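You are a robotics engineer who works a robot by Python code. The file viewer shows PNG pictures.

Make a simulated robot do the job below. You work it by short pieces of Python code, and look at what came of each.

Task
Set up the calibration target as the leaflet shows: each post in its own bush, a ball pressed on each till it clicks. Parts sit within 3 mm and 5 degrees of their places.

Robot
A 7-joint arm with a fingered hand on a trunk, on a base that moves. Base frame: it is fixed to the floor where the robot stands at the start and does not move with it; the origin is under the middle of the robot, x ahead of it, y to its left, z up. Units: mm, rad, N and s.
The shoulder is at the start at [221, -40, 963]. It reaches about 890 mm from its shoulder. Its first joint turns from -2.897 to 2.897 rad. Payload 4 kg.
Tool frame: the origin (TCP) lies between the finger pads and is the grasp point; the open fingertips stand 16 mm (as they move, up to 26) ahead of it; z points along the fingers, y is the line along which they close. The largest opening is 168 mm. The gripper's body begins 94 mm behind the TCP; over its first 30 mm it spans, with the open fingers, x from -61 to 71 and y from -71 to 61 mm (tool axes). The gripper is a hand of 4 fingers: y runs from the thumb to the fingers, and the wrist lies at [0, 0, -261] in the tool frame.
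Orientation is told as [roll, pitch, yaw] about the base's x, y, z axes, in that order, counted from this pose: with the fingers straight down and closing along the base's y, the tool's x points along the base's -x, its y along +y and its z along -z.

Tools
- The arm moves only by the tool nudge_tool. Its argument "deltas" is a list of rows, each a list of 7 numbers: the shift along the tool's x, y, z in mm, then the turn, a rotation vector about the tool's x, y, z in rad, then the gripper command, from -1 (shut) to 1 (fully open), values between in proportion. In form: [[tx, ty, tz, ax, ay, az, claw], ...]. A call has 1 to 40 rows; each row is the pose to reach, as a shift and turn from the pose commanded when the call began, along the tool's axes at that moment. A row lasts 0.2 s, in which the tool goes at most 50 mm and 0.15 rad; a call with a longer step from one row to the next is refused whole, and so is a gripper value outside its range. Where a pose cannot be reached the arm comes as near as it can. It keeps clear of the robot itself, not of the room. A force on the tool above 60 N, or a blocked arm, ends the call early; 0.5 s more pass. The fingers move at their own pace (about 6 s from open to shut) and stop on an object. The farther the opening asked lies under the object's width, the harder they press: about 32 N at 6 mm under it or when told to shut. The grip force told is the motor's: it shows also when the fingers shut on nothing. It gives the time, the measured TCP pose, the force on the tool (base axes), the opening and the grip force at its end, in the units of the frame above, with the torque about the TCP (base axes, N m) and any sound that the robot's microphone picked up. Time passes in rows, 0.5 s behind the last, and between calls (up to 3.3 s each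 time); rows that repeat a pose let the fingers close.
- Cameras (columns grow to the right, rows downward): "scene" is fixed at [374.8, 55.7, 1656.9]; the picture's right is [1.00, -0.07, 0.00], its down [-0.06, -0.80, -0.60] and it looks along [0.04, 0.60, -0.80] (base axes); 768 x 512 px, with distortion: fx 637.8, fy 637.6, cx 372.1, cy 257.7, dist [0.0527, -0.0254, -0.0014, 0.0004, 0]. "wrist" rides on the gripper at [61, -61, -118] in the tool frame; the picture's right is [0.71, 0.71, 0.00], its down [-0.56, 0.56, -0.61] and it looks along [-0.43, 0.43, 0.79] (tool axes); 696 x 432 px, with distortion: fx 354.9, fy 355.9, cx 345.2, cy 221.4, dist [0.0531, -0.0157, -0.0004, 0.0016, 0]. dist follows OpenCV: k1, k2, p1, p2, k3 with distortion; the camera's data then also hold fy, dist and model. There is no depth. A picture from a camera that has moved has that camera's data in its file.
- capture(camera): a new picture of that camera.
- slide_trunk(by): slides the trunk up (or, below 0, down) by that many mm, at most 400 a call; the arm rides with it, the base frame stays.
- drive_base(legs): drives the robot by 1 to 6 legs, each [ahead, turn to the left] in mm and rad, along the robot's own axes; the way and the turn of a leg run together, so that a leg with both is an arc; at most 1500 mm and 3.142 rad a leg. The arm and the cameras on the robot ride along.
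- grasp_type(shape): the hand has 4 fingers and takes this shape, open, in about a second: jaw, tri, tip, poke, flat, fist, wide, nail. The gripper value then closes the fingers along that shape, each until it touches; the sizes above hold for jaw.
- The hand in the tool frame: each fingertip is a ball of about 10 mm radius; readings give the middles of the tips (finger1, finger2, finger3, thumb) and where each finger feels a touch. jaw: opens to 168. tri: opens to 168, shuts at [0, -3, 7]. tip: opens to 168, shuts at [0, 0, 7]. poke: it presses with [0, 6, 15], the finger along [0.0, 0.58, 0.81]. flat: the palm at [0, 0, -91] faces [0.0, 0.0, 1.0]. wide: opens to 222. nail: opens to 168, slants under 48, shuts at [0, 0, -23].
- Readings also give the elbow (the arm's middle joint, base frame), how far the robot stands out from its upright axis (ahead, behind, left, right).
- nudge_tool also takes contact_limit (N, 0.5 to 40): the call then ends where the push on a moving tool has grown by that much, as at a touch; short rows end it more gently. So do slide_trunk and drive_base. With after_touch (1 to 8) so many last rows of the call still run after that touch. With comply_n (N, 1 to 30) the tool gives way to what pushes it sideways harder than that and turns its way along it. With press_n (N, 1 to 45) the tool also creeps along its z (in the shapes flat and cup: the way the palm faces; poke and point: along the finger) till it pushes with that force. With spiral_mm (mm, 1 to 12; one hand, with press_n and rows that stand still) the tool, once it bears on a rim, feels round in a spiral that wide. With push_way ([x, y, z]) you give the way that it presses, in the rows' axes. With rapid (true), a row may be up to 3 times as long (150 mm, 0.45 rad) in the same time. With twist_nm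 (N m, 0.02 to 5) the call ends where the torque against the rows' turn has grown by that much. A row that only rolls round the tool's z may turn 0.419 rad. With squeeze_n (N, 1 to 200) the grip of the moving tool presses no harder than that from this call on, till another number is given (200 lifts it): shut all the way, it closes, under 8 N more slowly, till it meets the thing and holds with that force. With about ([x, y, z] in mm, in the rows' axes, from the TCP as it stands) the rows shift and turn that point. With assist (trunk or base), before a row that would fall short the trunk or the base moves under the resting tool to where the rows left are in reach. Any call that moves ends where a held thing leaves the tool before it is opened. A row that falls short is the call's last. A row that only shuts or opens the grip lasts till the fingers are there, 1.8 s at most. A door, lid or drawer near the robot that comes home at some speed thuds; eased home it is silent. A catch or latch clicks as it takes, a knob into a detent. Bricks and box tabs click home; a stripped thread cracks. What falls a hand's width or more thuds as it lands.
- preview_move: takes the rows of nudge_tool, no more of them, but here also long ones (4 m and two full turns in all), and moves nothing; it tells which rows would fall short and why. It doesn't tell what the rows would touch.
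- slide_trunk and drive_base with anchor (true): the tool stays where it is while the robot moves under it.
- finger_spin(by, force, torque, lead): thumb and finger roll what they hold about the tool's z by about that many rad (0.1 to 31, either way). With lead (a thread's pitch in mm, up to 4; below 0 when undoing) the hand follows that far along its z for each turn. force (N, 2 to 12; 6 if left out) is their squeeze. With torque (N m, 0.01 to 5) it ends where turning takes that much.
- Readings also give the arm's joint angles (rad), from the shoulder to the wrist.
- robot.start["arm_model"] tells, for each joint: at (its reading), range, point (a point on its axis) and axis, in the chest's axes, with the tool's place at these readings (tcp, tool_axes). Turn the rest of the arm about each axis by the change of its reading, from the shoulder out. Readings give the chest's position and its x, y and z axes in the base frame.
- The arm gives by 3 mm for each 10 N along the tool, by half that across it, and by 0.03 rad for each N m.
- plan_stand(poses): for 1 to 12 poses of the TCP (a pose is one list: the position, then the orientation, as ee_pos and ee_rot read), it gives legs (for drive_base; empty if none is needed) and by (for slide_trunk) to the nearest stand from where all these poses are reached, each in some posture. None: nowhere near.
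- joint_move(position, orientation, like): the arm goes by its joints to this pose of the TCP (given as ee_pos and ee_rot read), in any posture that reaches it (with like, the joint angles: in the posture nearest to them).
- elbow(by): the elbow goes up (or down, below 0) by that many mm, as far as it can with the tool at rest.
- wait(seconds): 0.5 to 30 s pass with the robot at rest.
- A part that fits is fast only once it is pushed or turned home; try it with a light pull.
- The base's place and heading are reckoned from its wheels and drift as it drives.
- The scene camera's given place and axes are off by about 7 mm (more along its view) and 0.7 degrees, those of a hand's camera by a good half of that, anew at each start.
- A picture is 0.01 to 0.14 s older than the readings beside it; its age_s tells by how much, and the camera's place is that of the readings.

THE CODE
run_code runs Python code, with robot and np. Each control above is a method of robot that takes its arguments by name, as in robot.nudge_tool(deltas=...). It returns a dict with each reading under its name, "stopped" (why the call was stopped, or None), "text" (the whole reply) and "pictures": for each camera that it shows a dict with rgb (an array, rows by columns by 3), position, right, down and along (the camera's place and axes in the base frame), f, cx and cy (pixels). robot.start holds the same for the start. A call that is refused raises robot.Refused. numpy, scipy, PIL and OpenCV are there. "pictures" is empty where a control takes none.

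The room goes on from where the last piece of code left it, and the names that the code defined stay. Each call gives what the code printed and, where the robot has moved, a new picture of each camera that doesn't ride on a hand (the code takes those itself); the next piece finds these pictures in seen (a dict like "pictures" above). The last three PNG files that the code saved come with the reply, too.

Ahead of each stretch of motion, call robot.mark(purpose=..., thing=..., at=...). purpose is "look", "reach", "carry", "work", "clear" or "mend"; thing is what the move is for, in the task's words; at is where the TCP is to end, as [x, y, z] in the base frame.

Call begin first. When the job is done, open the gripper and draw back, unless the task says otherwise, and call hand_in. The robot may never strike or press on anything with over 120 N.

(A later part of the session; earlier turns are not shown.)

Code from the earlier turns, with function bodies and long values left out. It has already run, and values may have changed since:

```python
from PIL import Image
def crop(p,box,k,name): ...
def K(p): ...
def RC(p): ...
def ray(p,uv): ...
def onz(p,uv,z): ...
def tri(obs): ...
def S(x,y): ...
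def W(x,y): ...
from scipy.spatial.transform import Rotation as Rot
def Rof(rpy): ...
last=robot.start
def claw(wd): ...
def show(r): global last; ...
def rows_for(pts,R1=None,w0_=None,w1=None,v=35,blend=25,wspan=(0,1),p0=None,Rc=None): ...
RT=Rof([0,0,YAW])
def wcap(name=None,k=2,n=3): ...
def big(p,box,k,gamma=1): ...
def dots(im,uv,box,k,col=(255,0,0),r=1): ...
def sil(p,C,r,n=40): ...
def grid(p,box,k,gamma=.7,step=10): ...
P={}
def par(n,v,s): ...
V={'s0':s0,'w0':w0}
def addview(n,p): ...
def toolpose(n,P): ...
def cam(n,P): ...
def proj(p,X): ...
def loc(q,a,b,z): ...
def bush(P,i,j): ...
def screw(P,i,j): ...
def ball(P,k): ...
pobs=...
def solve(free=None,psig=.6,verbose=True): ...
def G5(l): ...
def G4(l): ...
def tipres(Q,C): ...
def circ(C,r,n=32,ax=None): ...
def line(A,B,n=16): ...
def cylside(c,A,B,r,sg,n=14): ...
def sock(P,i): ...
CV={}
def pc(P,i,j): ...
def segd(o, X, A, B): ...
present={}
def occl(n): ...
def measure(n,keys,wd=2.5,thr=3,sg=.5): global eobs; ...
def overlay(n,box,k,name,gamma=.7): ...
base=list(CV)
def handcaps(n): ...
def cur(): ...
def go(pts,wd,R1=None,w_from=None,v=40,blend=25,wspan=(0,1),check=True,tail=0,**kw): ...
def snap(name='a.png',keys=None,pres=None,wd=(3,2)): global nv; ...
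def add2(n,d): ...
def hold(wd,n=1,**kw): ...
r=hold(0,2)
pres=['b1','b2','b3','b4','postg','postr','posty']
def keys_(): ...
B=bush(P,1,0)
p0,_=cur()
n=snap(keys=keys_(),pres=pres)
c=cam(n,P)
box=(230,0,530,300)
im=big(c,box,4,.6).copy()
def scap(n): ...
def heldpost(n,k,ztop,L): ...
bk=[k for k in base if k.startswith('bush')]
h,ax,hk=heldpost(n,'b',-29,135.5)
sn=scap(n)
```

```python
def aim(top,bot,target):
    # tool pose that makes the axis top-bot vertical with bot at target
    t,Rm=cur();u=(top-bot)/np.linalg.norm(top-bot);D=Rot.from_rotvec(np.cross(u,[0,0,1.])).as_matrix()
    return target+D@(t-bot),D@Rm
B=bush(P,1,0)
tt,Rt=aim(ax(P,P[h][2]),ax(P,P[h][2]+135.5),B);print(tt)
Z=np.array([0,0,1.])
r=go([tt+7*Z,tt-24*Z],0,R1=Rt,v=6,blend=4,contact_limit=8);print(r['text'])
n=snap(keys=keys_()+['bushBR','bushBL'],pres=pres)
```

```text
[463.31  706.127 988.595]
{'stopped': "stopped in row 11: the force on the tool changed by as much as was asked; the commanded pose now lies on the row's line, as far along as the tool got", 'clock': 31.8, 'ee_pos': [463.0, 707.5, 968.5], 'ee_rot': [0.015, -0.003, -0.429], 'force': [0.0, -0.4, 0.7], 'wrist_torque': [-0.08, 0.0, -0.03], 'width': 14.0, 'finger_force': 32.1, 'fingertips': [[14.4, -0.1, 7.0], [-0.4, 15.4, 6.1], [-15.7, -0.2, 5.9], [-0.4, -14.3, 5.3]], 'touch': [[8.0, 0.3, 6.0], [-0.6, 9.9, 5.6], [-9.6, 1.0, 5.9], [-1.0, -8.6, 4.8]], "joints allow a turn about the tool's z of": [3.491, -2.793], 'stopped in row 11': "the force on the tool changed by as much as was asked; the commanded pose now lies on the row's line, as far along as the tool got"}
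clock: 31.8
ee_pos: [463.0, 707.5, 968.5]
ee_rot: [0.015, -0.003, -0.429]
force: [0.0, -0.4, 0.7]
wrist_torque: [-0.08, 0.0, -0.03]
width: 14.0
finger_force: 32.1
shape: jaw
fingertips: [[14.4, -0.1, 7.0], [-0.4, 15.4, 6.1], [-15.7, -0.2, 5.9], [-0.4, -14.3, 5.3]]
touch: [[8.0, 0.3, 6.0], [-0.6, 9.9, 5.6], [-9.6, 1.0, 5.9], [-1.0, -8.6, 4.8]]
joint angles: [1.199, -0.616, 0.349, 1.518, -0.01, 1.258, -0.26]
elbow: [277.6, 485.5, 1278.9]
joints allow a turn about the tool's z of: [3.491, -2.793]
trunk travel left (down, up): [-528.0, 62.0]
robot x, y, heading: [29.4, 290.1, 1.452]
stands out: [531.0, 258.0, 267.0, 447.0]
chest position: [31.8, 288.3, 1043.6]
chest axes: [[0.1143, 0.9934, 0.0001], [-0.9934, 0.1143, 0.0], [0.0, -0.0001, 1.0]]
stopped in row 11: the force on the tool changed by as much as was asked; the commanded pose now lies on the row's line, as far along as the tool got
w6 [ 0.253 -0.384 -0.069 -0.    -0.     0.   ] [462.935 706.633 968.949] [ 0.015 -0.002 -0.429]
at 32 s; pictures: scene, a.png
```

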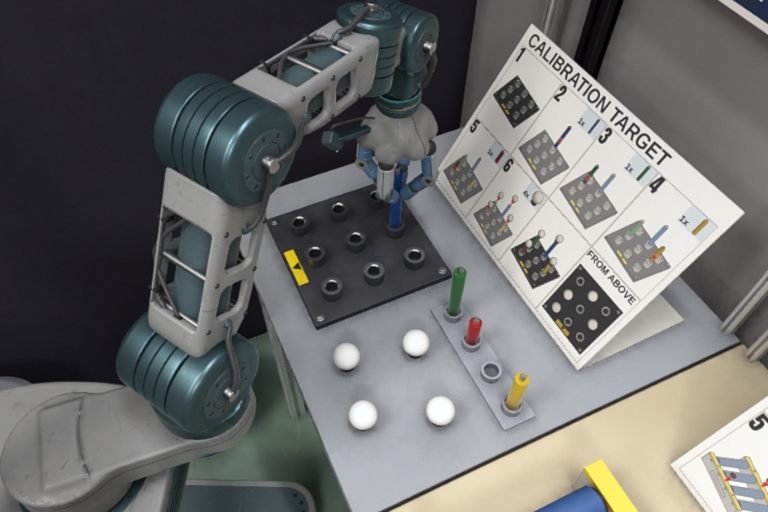

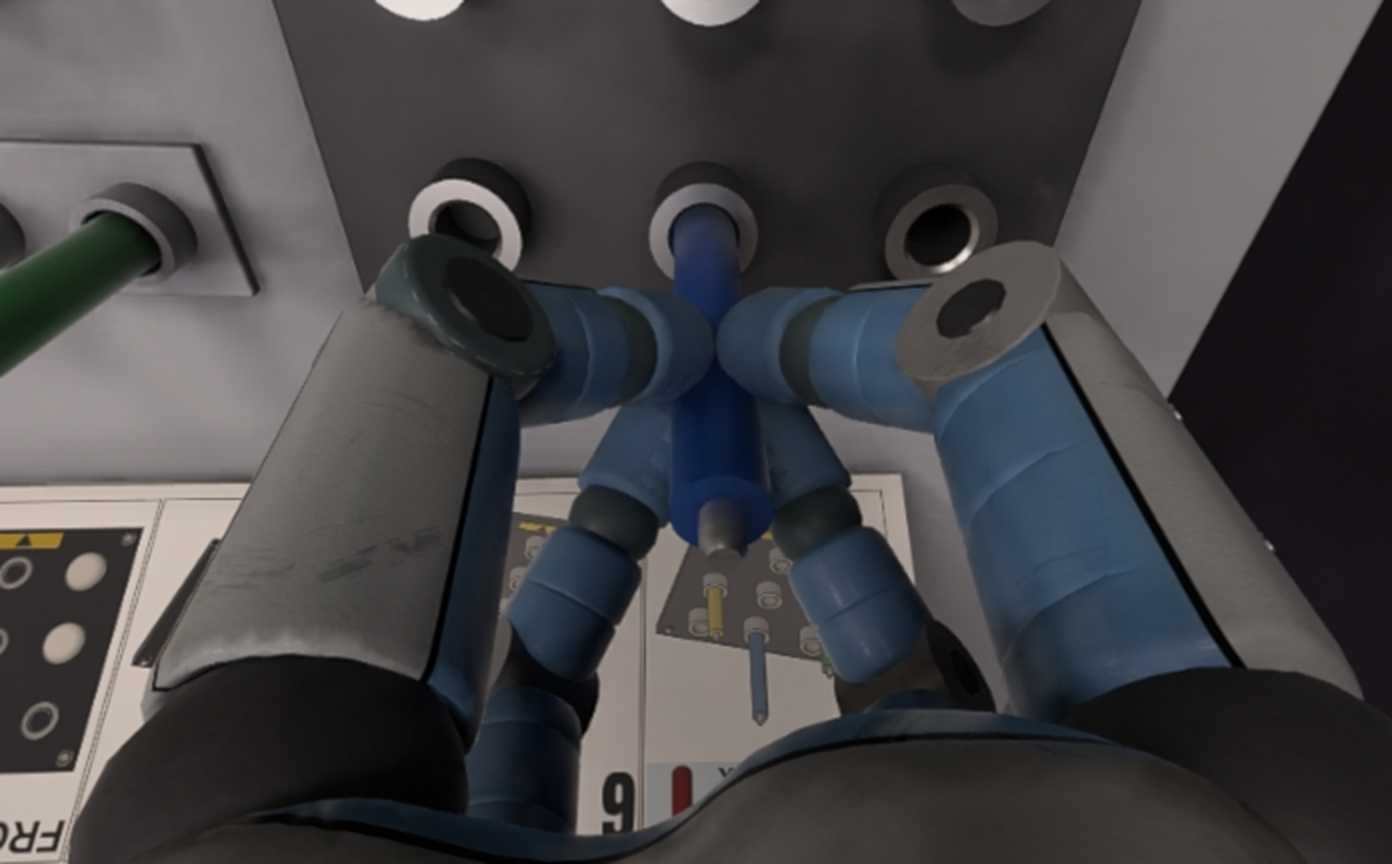

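```python
def show(r):
    global last; last=r
    print({k:r[k] for k in r if (k in('stopped','clock','ee_pos','ee_rot','force','wrist_torque','width','finger_force') or k not in robot.start) and not k.startswith(('joints allow','stopped in'))})
robot.mark(purpose='work',thing='blue post',at=[463,707,967])
r=hold(0,6,press_n=15);print(r['text'])
n=snap(keys=keys_()+['bushBR','bushBL'],pres=pres)
```

```text
{'stopped': None, 'clock': 33.5, 'ee_pos': [462.9, 707.8, 968.1], 'ee_rot': [0.022, -0.004, -0.429], 'force': [0.0, -3.2, 14.1], 'mean force': [-0.59, -1.84, 12.2], 'wrist_torque': [-0.09, 0.01, 0.0], 'width': 14.1, 'finger_force': 31.6, 'touch': [[8.3, 0.5, 5.8], [-0.2, 9.8, 5.7], [-9.3, 0.0, 5.6], [-0.8, -8.3, 4.5]]}
clock: 33.5
ee_pos: [462.9, 707.8, 968.1]
ee_rot: [0.022, -0.004, -0.429]
force: [0.0, -3.2, 14.1]
mean force: [-0.59, -1.84, 12.2]
wrist_torque: [-0.09, 0.01, 0.0]
width: 14.1
finger_force: 31.6
shape: jaw
fingertips: [[14.4, -0.1, 7.0], [-0.4, 15.0, 6.1], [-15.7, -0.2, 5.9], [-0.4, -14.3, 5.3]]
touch: [[8.3, 0.5, 5.8], [-0.2, 9.8, 5.7], [-9.3, 0.0, 5.6], [-0.8, -8.3, 4.5]]
joint angles: [1.197, -0.616, 0.349, 1.522, -0.009, 1.251, -0.26]
elbow: [277.6, 485.5, 1278.9]
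joints allow a turn about the tool's z of: [3.491, -2.793]
trunk travel left (down, up): [-528.0, 62.0]
robot x, y, heading: [29.4, 290.1, 1.452]
stands out: [531.0, 258.0, 267.0, 447.0]
chest position: [31.3, 287.2, 1043.7]
chest axes: [[0.1144, 0.9934, 0.0009], [-0.9934, 0.1144, -0.0005], [-0.0006, -0.0009, 1.0]]
w7 [ 0.13  -1.099  0.439 -0.    -0.    -0.001] [462.956 706.921 968.264] [ 0.02  -0.003 -0.43 ]
at 34 s; pictures: scene, a.png
```

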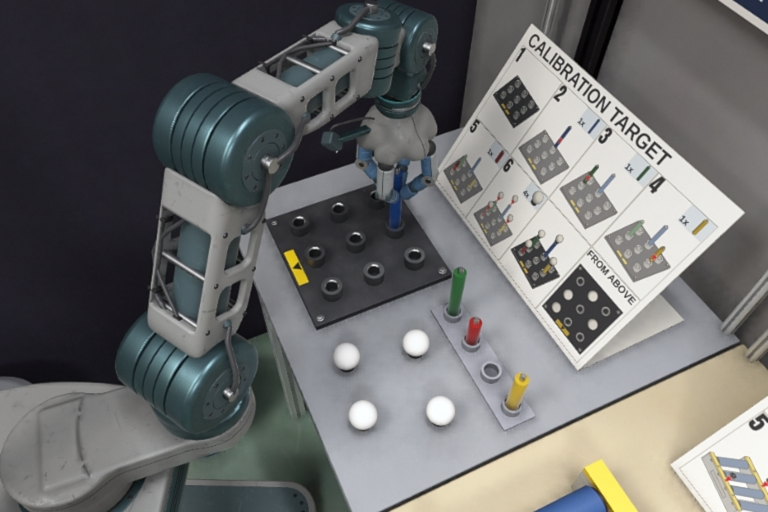

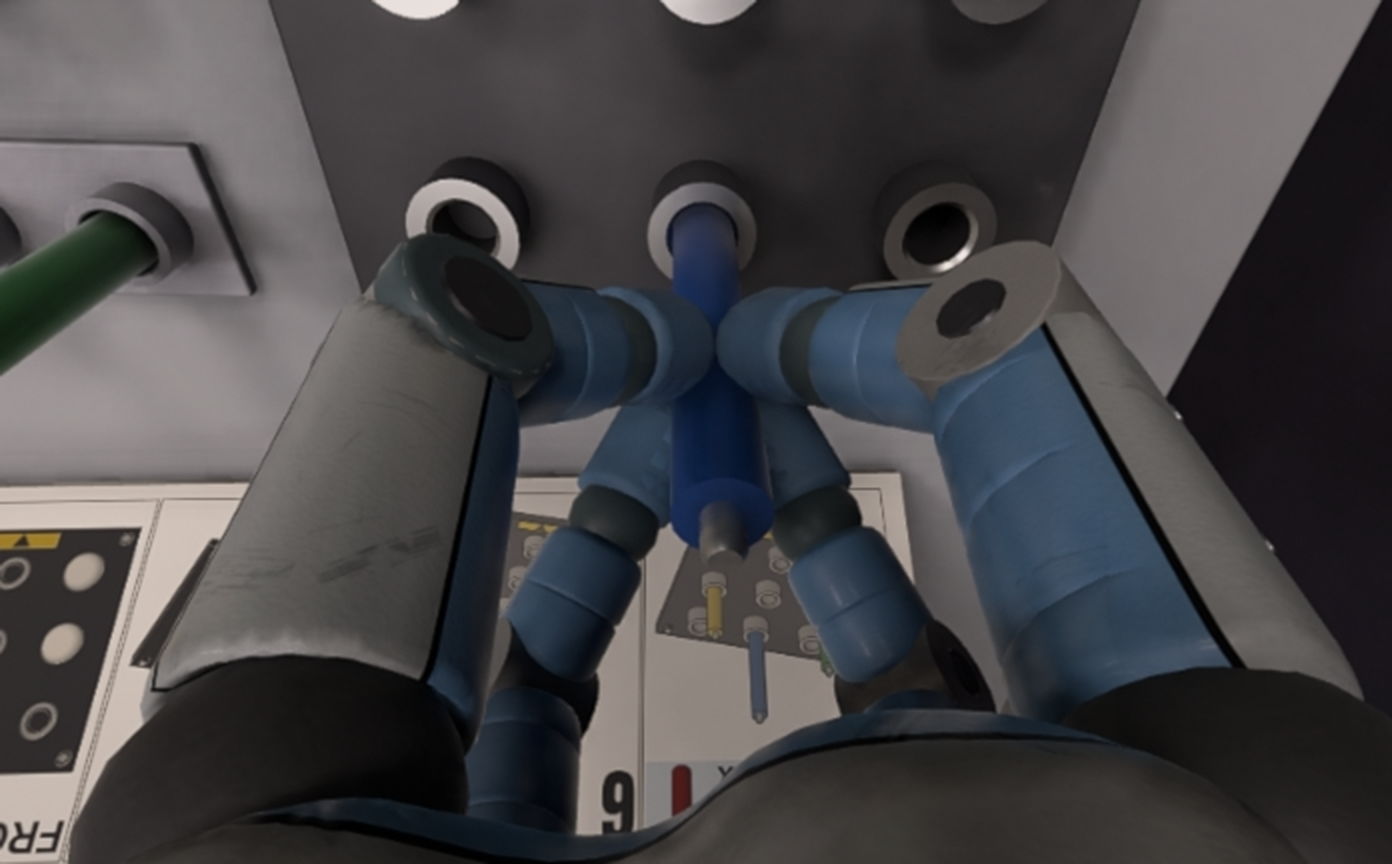

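```python
def release(wd,unload,up,w0_=12):
    rows=[[0,0,-unload,0,0,0,claw(0)],[0,0,-unload,0,0,0,claw(wd)]]
    for t in(1/3,2/3,1): rows.append([0,0,-unload-up*t*t*(2-t),0,0,0,claw(wd)])
    r=robot.nudge_tool(deltas=rows);show(r);return r
robot.mark(purpose='clear',thing='blue post',at=[463,707,1020])
release(38,4,55)
n=snap('b.png',keys=keys_()+['bushBR','bushBL'],pres=pres)
def placed(k,i,j,z):
    K_='post'+k.upper();B=bush(P,i,j);par(K_,[B[0],B[1],z],[2,2,5])
    for sg in(-1,1): CV[K_+'_%d'%sg]=lambda P,c,sg=sg:cylside(c,bush(P,i,j)+3*Z,P[K_],P['postd'][0],sg)
    CV[K_+'_top']=lambda P,c:circ(P[K_],P['postd'][0],20)
    base.extend([K_+'_-1',K_+'_1',K_+'_top']);pres.append(K_)
placed('b',1,0,998);present[n]=list(pres)
measure(n,keys_()+bk,2);solve(verbose=['postB','postg','postb','plate','rack','mount'])
pg=P['postg'];p0,_=cur()
robot.mark(purpose='reach',thing='green post',at=[pg[0],pg[1],pg[2]-29])
go([[p0[0],p0[1],1050],[pg[0],pg[1],1035],[pg[0],pg[1],pg[2]-29]],38,blend=25,v=35)
n=snap(keys=keys_()+bk,pres=pres);solve(['e'+n,'postg']);print(cur()[0]-P['postg'])
```

```text
{'stopped': None, 'clock': 35.6, 'ee_pos': [461.7, 708.2, 1019.6], 'ee_rot': [0.017, 0.0, -0.426], 'force': [0.9, -0.2, 0.0], 'wrist_torque': [-0.03, 0.05, -0.01], 'width': 39.0, 'finger_force': 0.1}
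w8 [ 0.425 -1.207  0.19   0.    -0.    -0.001] [ 462.283  706.514 1020.364] [ 0.017 -0.    -0.428]
cost 329.6532607150411 1529
mount [-6.3574, -0.0793, 1.2859, 0.0024, -0.0013, -0.001] +- [0.287 0.296 0.671 0.001 0.001 0.001]
plate [398.155 683.457   0.344 861.078  69.682 882.334 102.568] +- [0.415 0.339 0.001 0.981 0.134 0.771 0.202]
rack [560.907 466.034   0.346 853.986 103.878  24.067  53.    862.     14.   ] +- [0.645 0.426 0.002 1.047 0.34  0.465 0.1   0.1   0.1  ]
postg [533.967 542.592 965.286] +- [0.4   0.294 0.717]
postb [570.212 440.668 990.739] +- [0.469 0.302 0.76 ]
postB [ 461.662  706.136 1000.674] +- [0.686 0.415 1.276]
{'stopped': None, 'clock': 38.5, 'ee_pos': [533.2, 542.6, 935.4], 'ee_rot': [0.001, -0.001, -0.426], 'force': [-0.4, -0.7, -0.7], 'wrist_torque': [0.0, -0.03, -0.02], 'width': 39.0, 'finger_force': 0.0}
w9 [-0.996  0.482  0.728 -0.001  0.     0.001] [532.228 543.488 936.704] [ 0.001 -0.001 -0.426]
cost 335.04922102909916 1455
ew9 [-1.004  0.493  0.711 -0.001  0.     0.001] +- [0.096 0.08  0.212 0.001 0.001 0.001]
postg [533.954 542.6   965.263] +- [0.05  0.046 0.112]
[ -1.733   0.899 -28.577]
at 39 s; pictures: scene, b.png, a.png
```

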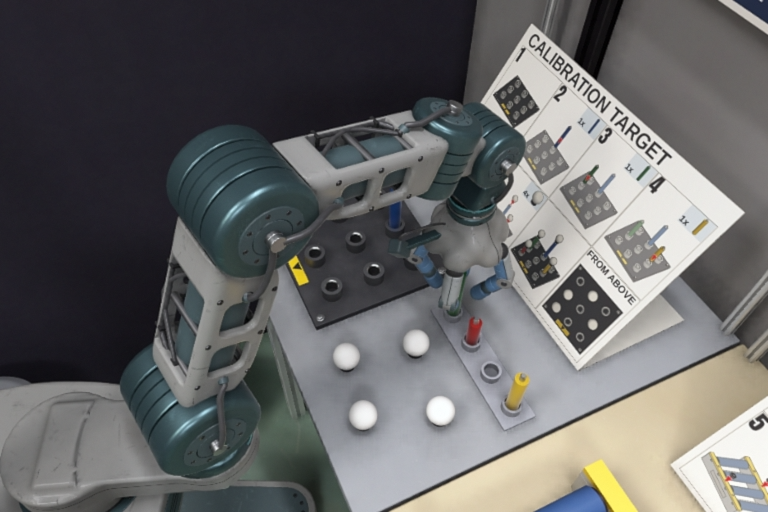

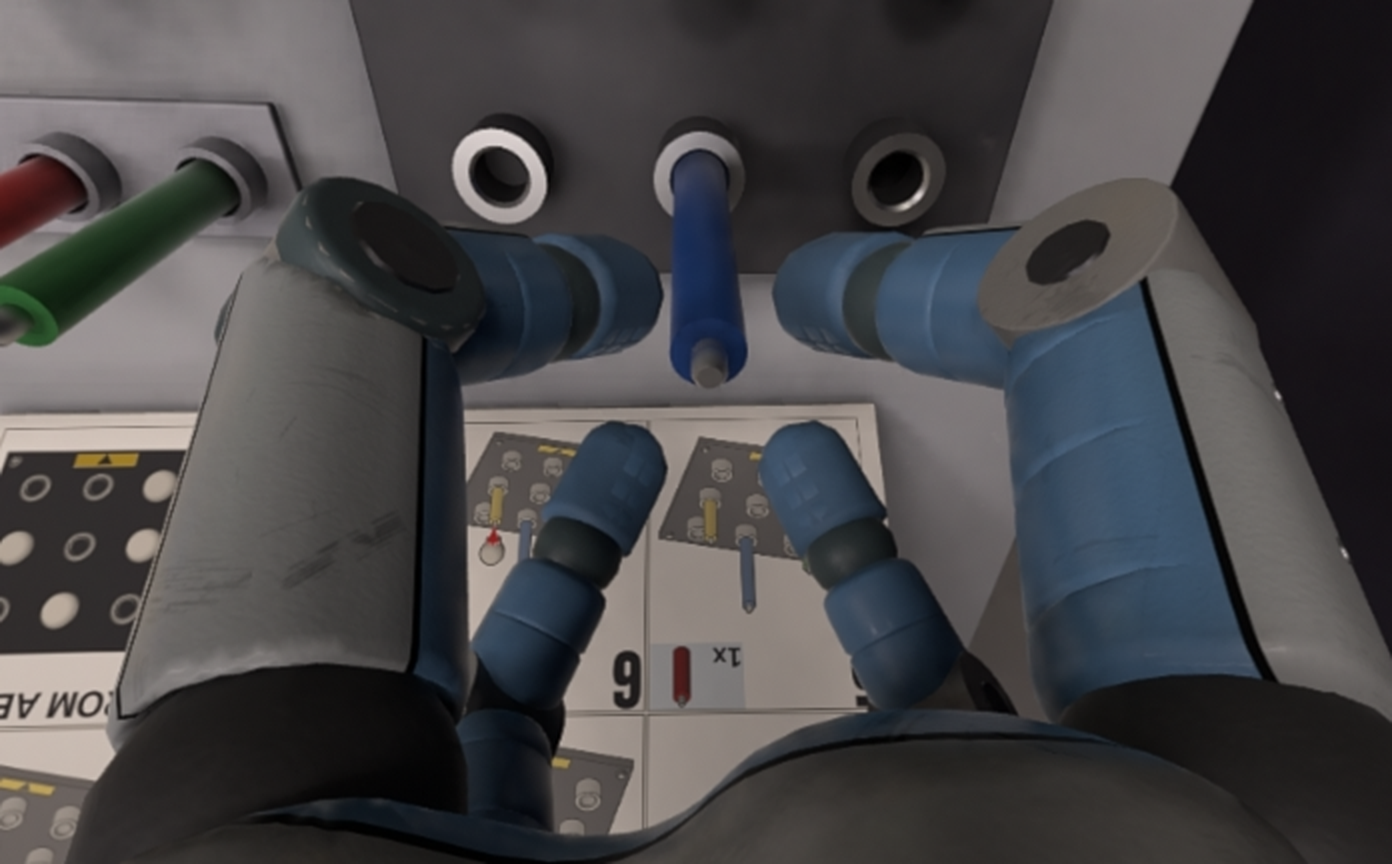

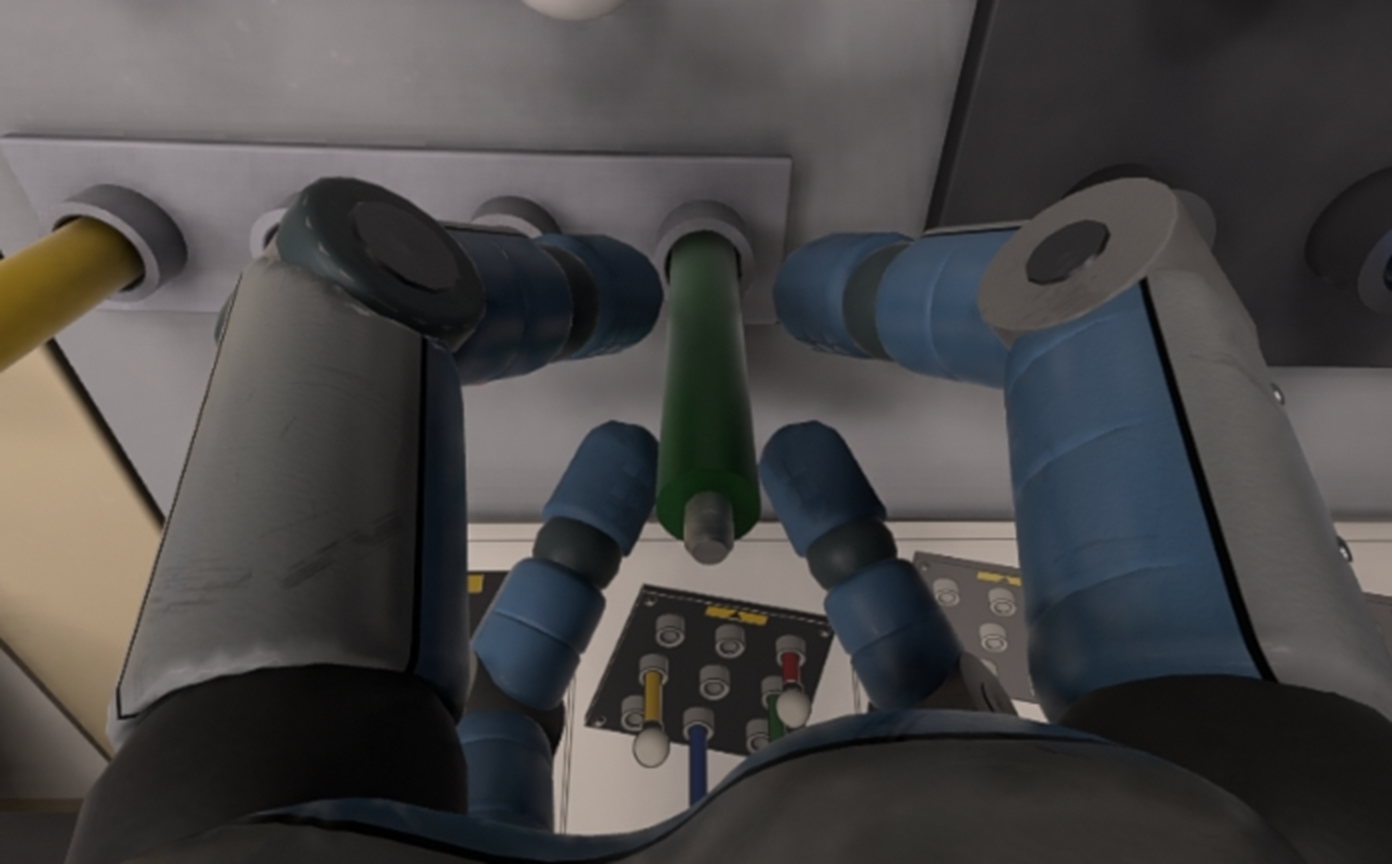

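```python
def grip(d,wd0,**kw):
    _,Rc=cur();v=[*map(float,Rc.T@np.array(d))]
    r=robot.nudge_tool(deltas=[v+[0,0,0,claw(wd0-5)],v+[0,0,0,-1],v+[0,0,0,-1]],**kw);show(r);return r
d=P['postg']-cur()[0];zt_=d[2];d[2]=0
r=grip(d*.85,38)
assert 11<r['width']<18 and r['finger_force']>25
pres.remove('postg');B=bush(P,0,1);p0,_=cur()
robot.mark(purpose='carry',thing='green post',at=[B[0],B[1],942])
go([[p0[0],p0[1],995],[400,625,1002],[B[0]-3,B[1]-50,1002],[B[0],B[1],1000],[B[0],B[1],976]],0,blend=30)
def hover(k,zt_,L,i,j):
    global n,h,ax,sn
    n=snap(keys=keys_()+bk,pres=pres,wd=(2.5,1.5))
    h,ax,hk=heldpost(n,k,-zt_,L);sn=scap(n)
    for wd in(4,2):
        measure(n,hk,wd);measure(n,bk+keys_(),1.5);measure(sn,hk[:2],min(wd,2.5));solve([h,'e'+n]+[q for q in pres if q[-1].isupper()],verbose=wd==2)
    print('top',ax(P,P[h][2]),'bottom',ax(P,P[h][2]+L),'bush',bush(P,i,j))
    u,v=proj(cam(sn,P),bush(P,i,j))[0].astype(int)
    overlay(n,(230,0,530,300),4,'b.png');overlay(sn,(u-50,v-80,u+50,v+30),8,'c.png')
hover('g',zt_,110.5,0,1)
```

```text
{'stopped': None, 'clock': 40.4, 'ee_pos': [536.2, 541.6, 936.0], 'ee_rot': [0.001, -0.001, -0.426], 'force': [0.3, 0.1, 0.8], 'mean force': [0.11, 0.01, 0.04], 'wrist_torque': [-0.01, -0.01, 0.02], 'width': 13.0, 'finger_force': 32.1, 'touch': [[7.9, 0.9, 6.8], [-0.6, 9.8, 6.0], [-9.5, 0.1, 6.4], [-0.3, -8.1, 5.7]]}
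{'stopped': None, 'clock': 43.9, 'ee_pos': [374.1, 749.4, 975.7], 'ee_rot': [-0.002, 0.0, -0.426], 'force': [0.9, -0.1, -1.1], 'wrist_torque': [0.02, 0.01, 0.01], 'width': 13.2, 'finger_force': 32.0, 'touch': [[7.8, 0.8, 6.7], [-1.1, 9.5, 6.0], [-9.9, -0.4, 6.0], [-1.3, -8.3, 5.5]]}
w10 [ 0.631  0.476  0.168  0.001 -0.    -0.001] [374.49  749.67  977.052] [-0.001  0.001 -0.427]
cost 368.76552426651637 1587
hgw10 [ -0.793   0.511 -27.523   0.021  -0.039] +- [0.143 0.169 0.756 0.003 0.004]
ew10 [ 0.791  0.485  0.087  0.001  0.    -0.001] +- [0.13  0.128 0.204 0.001 0.001 0.001]
postB [ 461.682  706.146 1000.637] +- [0.554 0.257 1.044]
top [ 376.824  750.727 1004.49 ] bottom [372.701 747.713 893.998] bush [374.631 749.048 882.334]
at 44 s; pictures: scene, a.png, b.png, c.png
```

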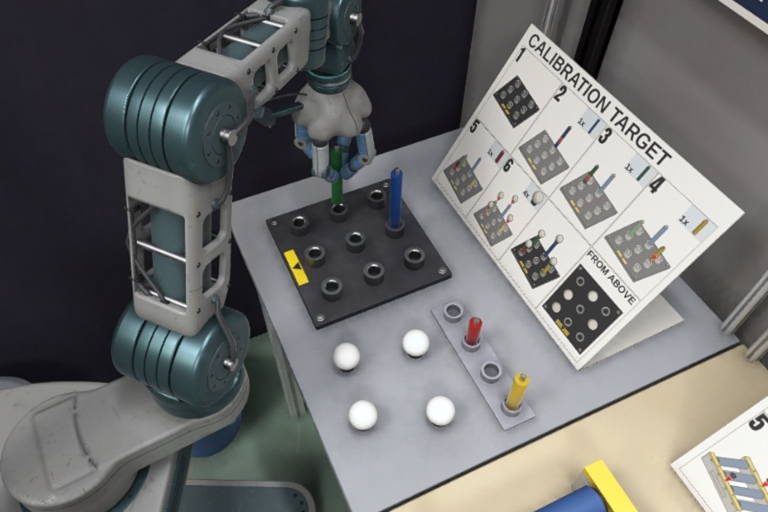

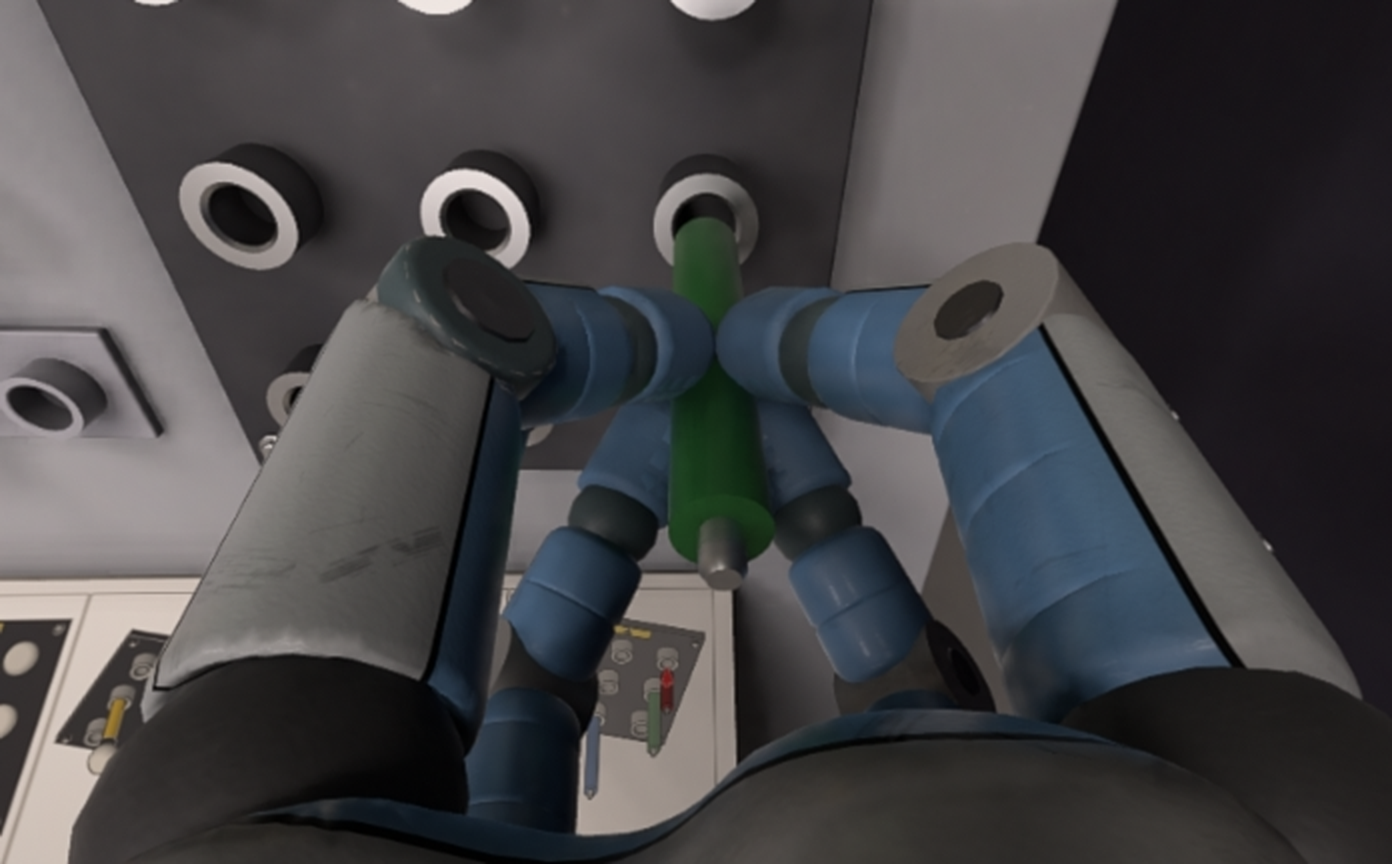

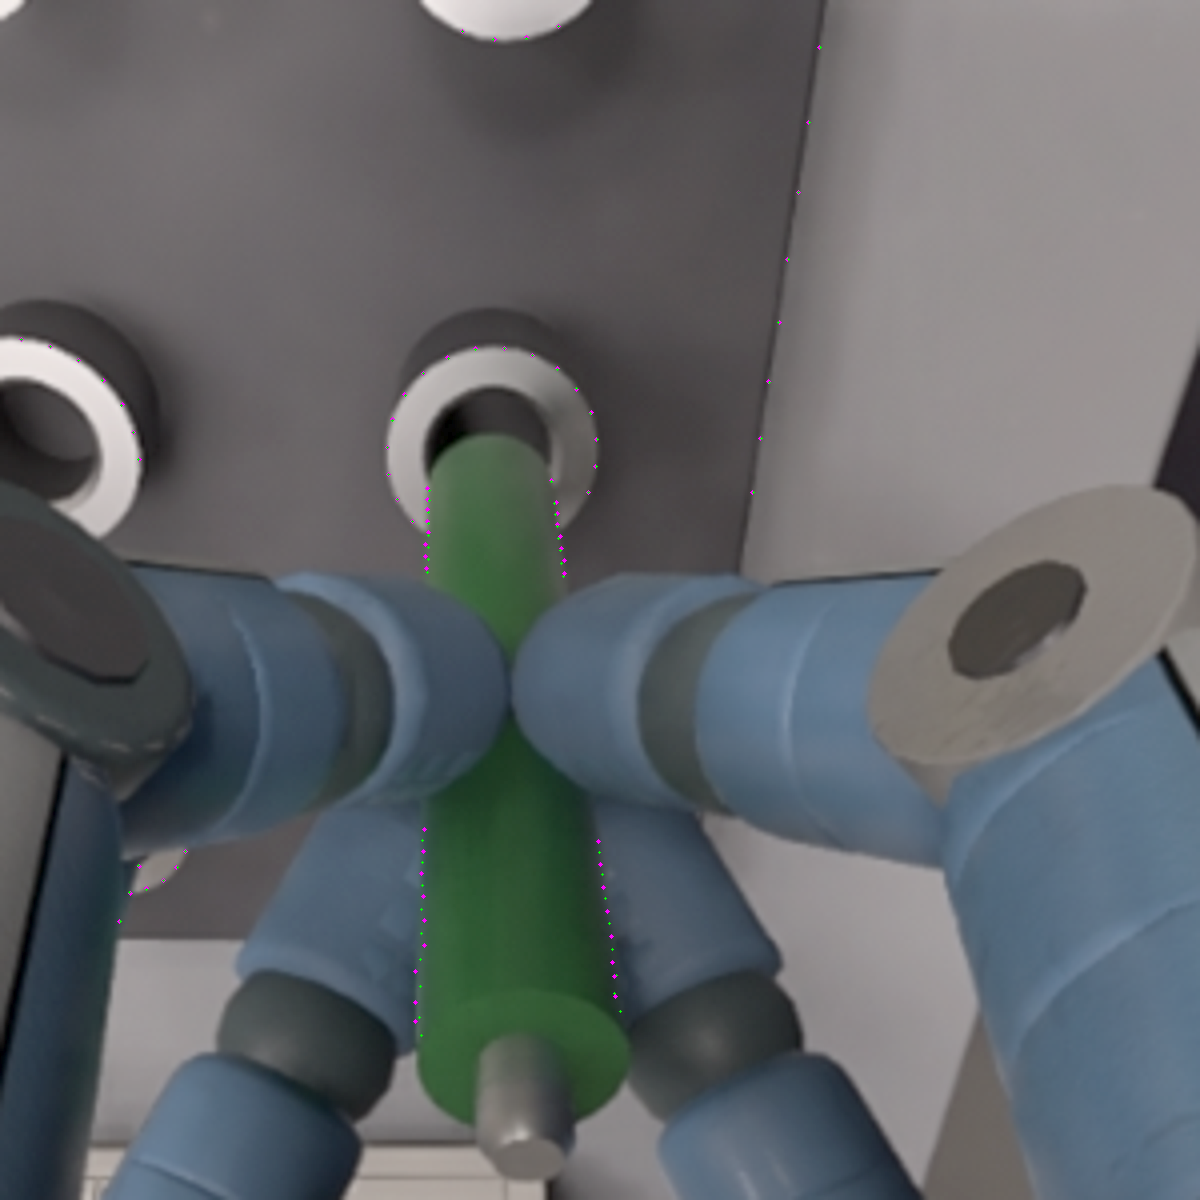

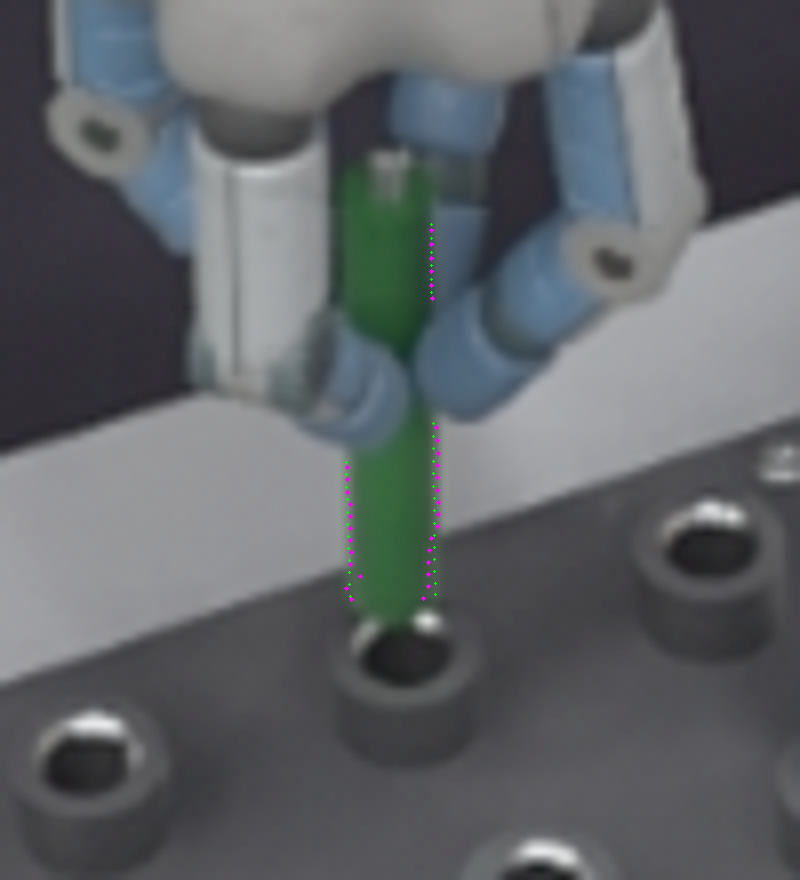

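```python
hk=[h+'_-1',h+'_1',h+'_top'];P[h][2]=-30
for wd in(5,2):
    V[n]['occ']=[(h,ax(P,P[h][2]+8),ax(P,P[h][2]+106),11.5),('pin',ax(P,P[h][2]-3),ax(P,P[h][2]-8),5.2)]
    measure(n,hk,wd,thr=2);solve([h,'e'+n])
print('top',ax(P,P[h][2]),'bottom',ax(P,P[h][2]+110.5),'bush',bush(P,0,1))
c=cam(n,P);box=(280,60,440,310);im=big(c,box,5,.7).copy()
for z,r_ in((0,8.6),(110.5,7.6),(109,8.6)): dots(im,proj(c,circ(ax(P,P[h][2]+z),r_,30,ax(P,0)-ax(P,1))),box,5,(255,0,255),1)
Image.fromarray(im).save('a.png')
```

```text
cost 398.0407726390404 1595
hgw10 [ -0.847   0.6   -31.881   0.024  -0.041] +- [0.131 0.153 0.332 0.003 0.003]
ew10 [ 0.77   0.485  0.094  0.001  0.    -0.001] +- [0.129 0.127 0.204 0.001 0.001 0.001]
cost 378.67427106204275 1595
hgw10 [ -0.825   0.52  -32.134   0.022  -0.039] +- [0.127 0.151 0.314 0.003 0.003]
ew10 [ 0.773  0.484  0.099  0.001  0.    -0.001] +- [0.129 0.127 0.204 0.001 0.001 0.001]
top [ 377.032  750.816 1009.112] bottom [372.85  747.893 898.62 ] bush [374.631 749.048 882.334]
at 44 s; pictures: a.png
```

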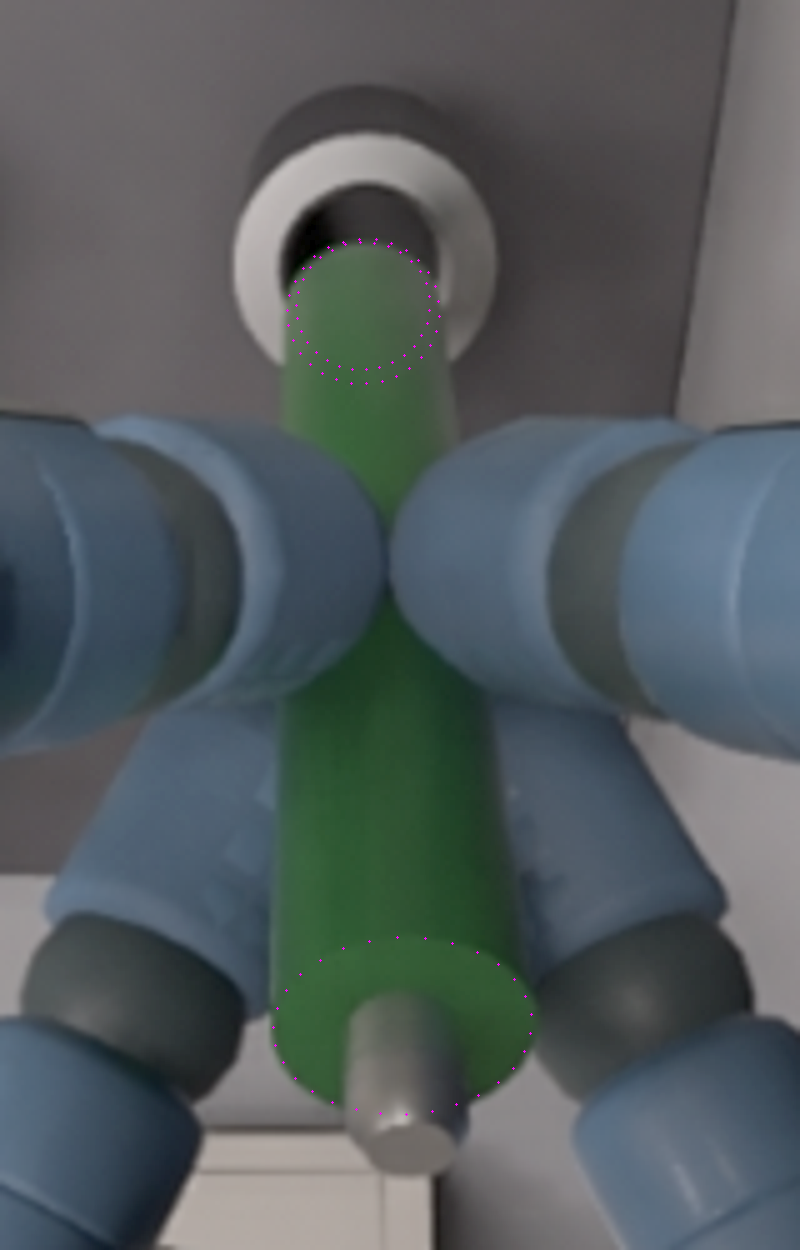

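```python
def insert(tt,Rt,z1,z2,step=4,**kw):
    p0,Rc=cur();rv=Rot.from_matrix(Rc.T@Rt).as_rotvec();rows=[]
    for u in(.3,.7,1): rows.append([*map(float,Rc.T@(tt+z1*Z-p0)*u),*map(float,rv*u),-1])
    for z in np.linspace(z1,z2,int(np.ceil((z1-z2)/step))+1)[1:]: rows.append([*map(float,Rc.T@(tt+z*Z-p0)),*map(float,rv),-1])
    r=robot.nudge_tool(deltas=rows,**kw);show(r);print('depth',tt[2]-r['ee_pos'][2],'aim',tt);return r
tt,Rt=aim(ax(P,P[h][2]),ax(P,P[h][2]+110.5),bush(P,0,1))
r=insert(tt,Rt,6,-26,contact_limit=10)
n=snap(keys=keys_()+bk,pres=pres,wd=(2.5,1.5))
```

```text
{'stopped': "stopped in row 11: the force on the tool changed by as much as was asked; the commanded pose now lies on the row's line, as far along as the tool got", 'clock': 46.9, 'ee_pos': [373.0, 748.0, 939.1], 'ee_rot': [0.041, -0.022, -0.428], 'force': [-0.8, 0.1, 1.9], 'wrist_torque': [-0.02, 0.07, 0.01], 'width': 13.2, 'finger_force': 32.1, 'touch': [[8.4, 1.2, 7.5], [-1.4, 10.4, 6.1], [-9.7, 0.1, 5.8], [-0.9, -8.4, 6.4]]}
depth 21.628393187516735 aim [373.449 748.762 960.728]
w11 [ 0.107  0.346  0.746  0.    -0.    -0.001] [373.227 748.243 940.433] [ 0.041 -0.022 -0.429]
at 47 s; pictures: scene, a.png
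```

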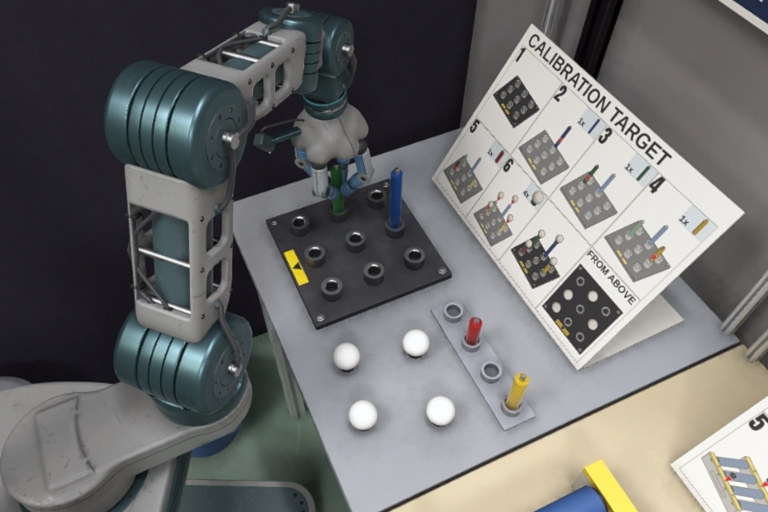

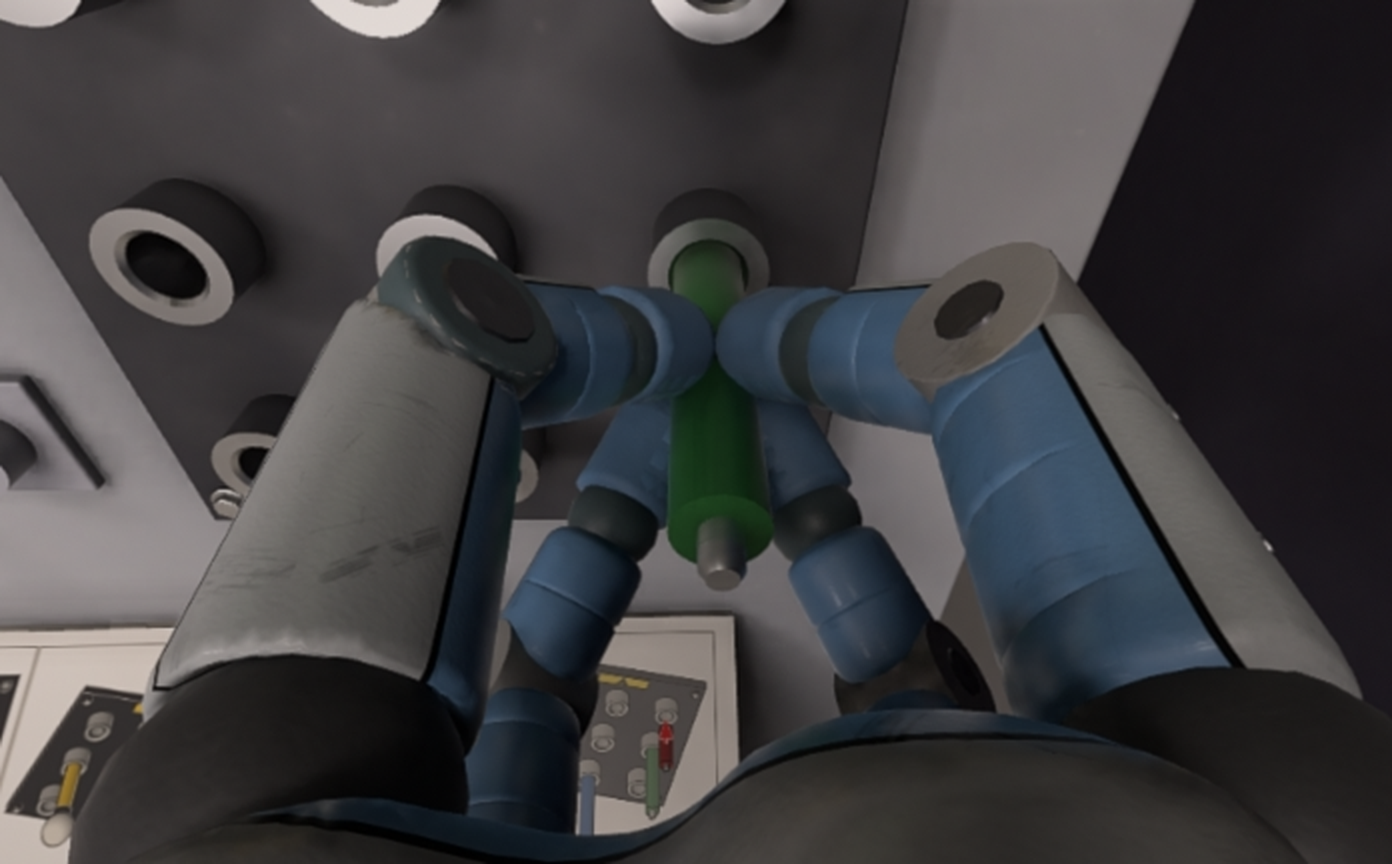

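```python
def release(wd,unload,up):
    _,Rc=cur();rv=Rot.from_matrix(Rc.T@RT).as_rotvec()
    rows=[[*map(float,Rc.T@(unload*Z)),0,0,0,claw(0)]] if unload>1.5 else []
    rows+=[[*map(float,Rc.T@(unload*Z)),0,0,0,claw(wd)]]
    for u in(.2,.65,1): rows.append([*map(float,Rc.T@((unload+up*u)*Z)),*map(float,rv*u),claw(wd)])
    r=robot.nudge_tool(deltas=rows);show(r);return r
robot.mark(purpose='clear',thing='green post',at=[374,749,997])
release(38,0,57)
placed('g',0,1,972)
n=snap('b.png',keys=keys_()+bk,pres=pres,wd=(2.5,1.5))
solve(verbose=['postB','postG','posty','postr','plate','rack','mount','postd'])
pg=P['posty'];p0,_=cur()
robot.mark(purpose='reach',thing='yellow post',at=[pg[0],pg[1],pg[2]-17])
go([[p0[0],p0[1],1048],[470,590,1048],[pg[0],pg[1],1000],[pg[0],pg[1],pg[2]-17]],38,blend=25,v=40)
n=snap(keys=keys_()+bk,pres=pres);solve(['e'+n,'posty']);print(cur()[0]-P['posty'])
```

```text
{'stopped': None, 'clock': 49.0, 'ee_pos': [374.0, 749.5, 995.3], 'ee_rot': [-0.002, 0.001, -0.427], 'force': [0.2, 0.0, -0.3], 'wrist_torque': [0.02, -0.02, -0.03], 'width': 40.7, 'finger_force': 0.1}
w12 [ 0.571 -0.933  0.325 -0.    -0.001 -0.001] [374.243 747.816 996.54 ] [-0.001 -0.001 -0.428]
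cost 406.32372216159746 1899
mount [-6.192, -0.083, 2.1769, 0.0027, -0.0024, -0.0011] +- [0.251 0.262 0.568 0.001 0.001 0.001]
plate [398.135 683.373   0.346 859.886  69.796 880.927 102.676] +- [0.342 0.251 0.001 0.704 0.096 0.616 0.186]
rack [561.305 465.854   0.346 852.805 103.981  24.217  53.    862.     14.   ] +- [0.613 0.404 0.002 0.962 0.332 0.465 0.1   0.1   0.1  ]
postr [552.467 491.438 914.022] +- [0.38  0.291 0.744]
posty [588.906 389.883 938.905] +- [0.449 0.313 0.732]
postd [8.696 9.38  4.   ] +- [0.019 0.228 2.   ]
postB [462.267 706.644 998.257] +- [0.59  0.317 1.083]
postG [374.004 748.697 972.636] +- [0.821 0.446 1.61 ]
{'stopped': None, 'clock': 53.6, 'ee_pos': [588.1, 390.5, 921.3], 'ee_rot': [-0.003, 0.001, -0.427], 'force': [0.1, 0.1, 0.5], 'wrist_torque': [0.0, 0.02, 0.02], 'width': 40.5, 'finger_force': 0.0}
w13 [ 0.356  0.285 -1.361 -0.    -0.     0.   ] [588.065 390.995 920.439] [-0.003  0.    -0.428]
cost 399.27516942726913 1789
ew13 [ 0.47   0.339 -1.079 -0.    -0.     0.   ] +- [0.255 0.125 0.369 0.001 0.001 0.001]
posty [588.86  389.875 939.462] +- [0.086 0.062 0.309]
[ -0.681   1.175 -18.741]
at 54 s; pictures: scene, b.png, a.png
```

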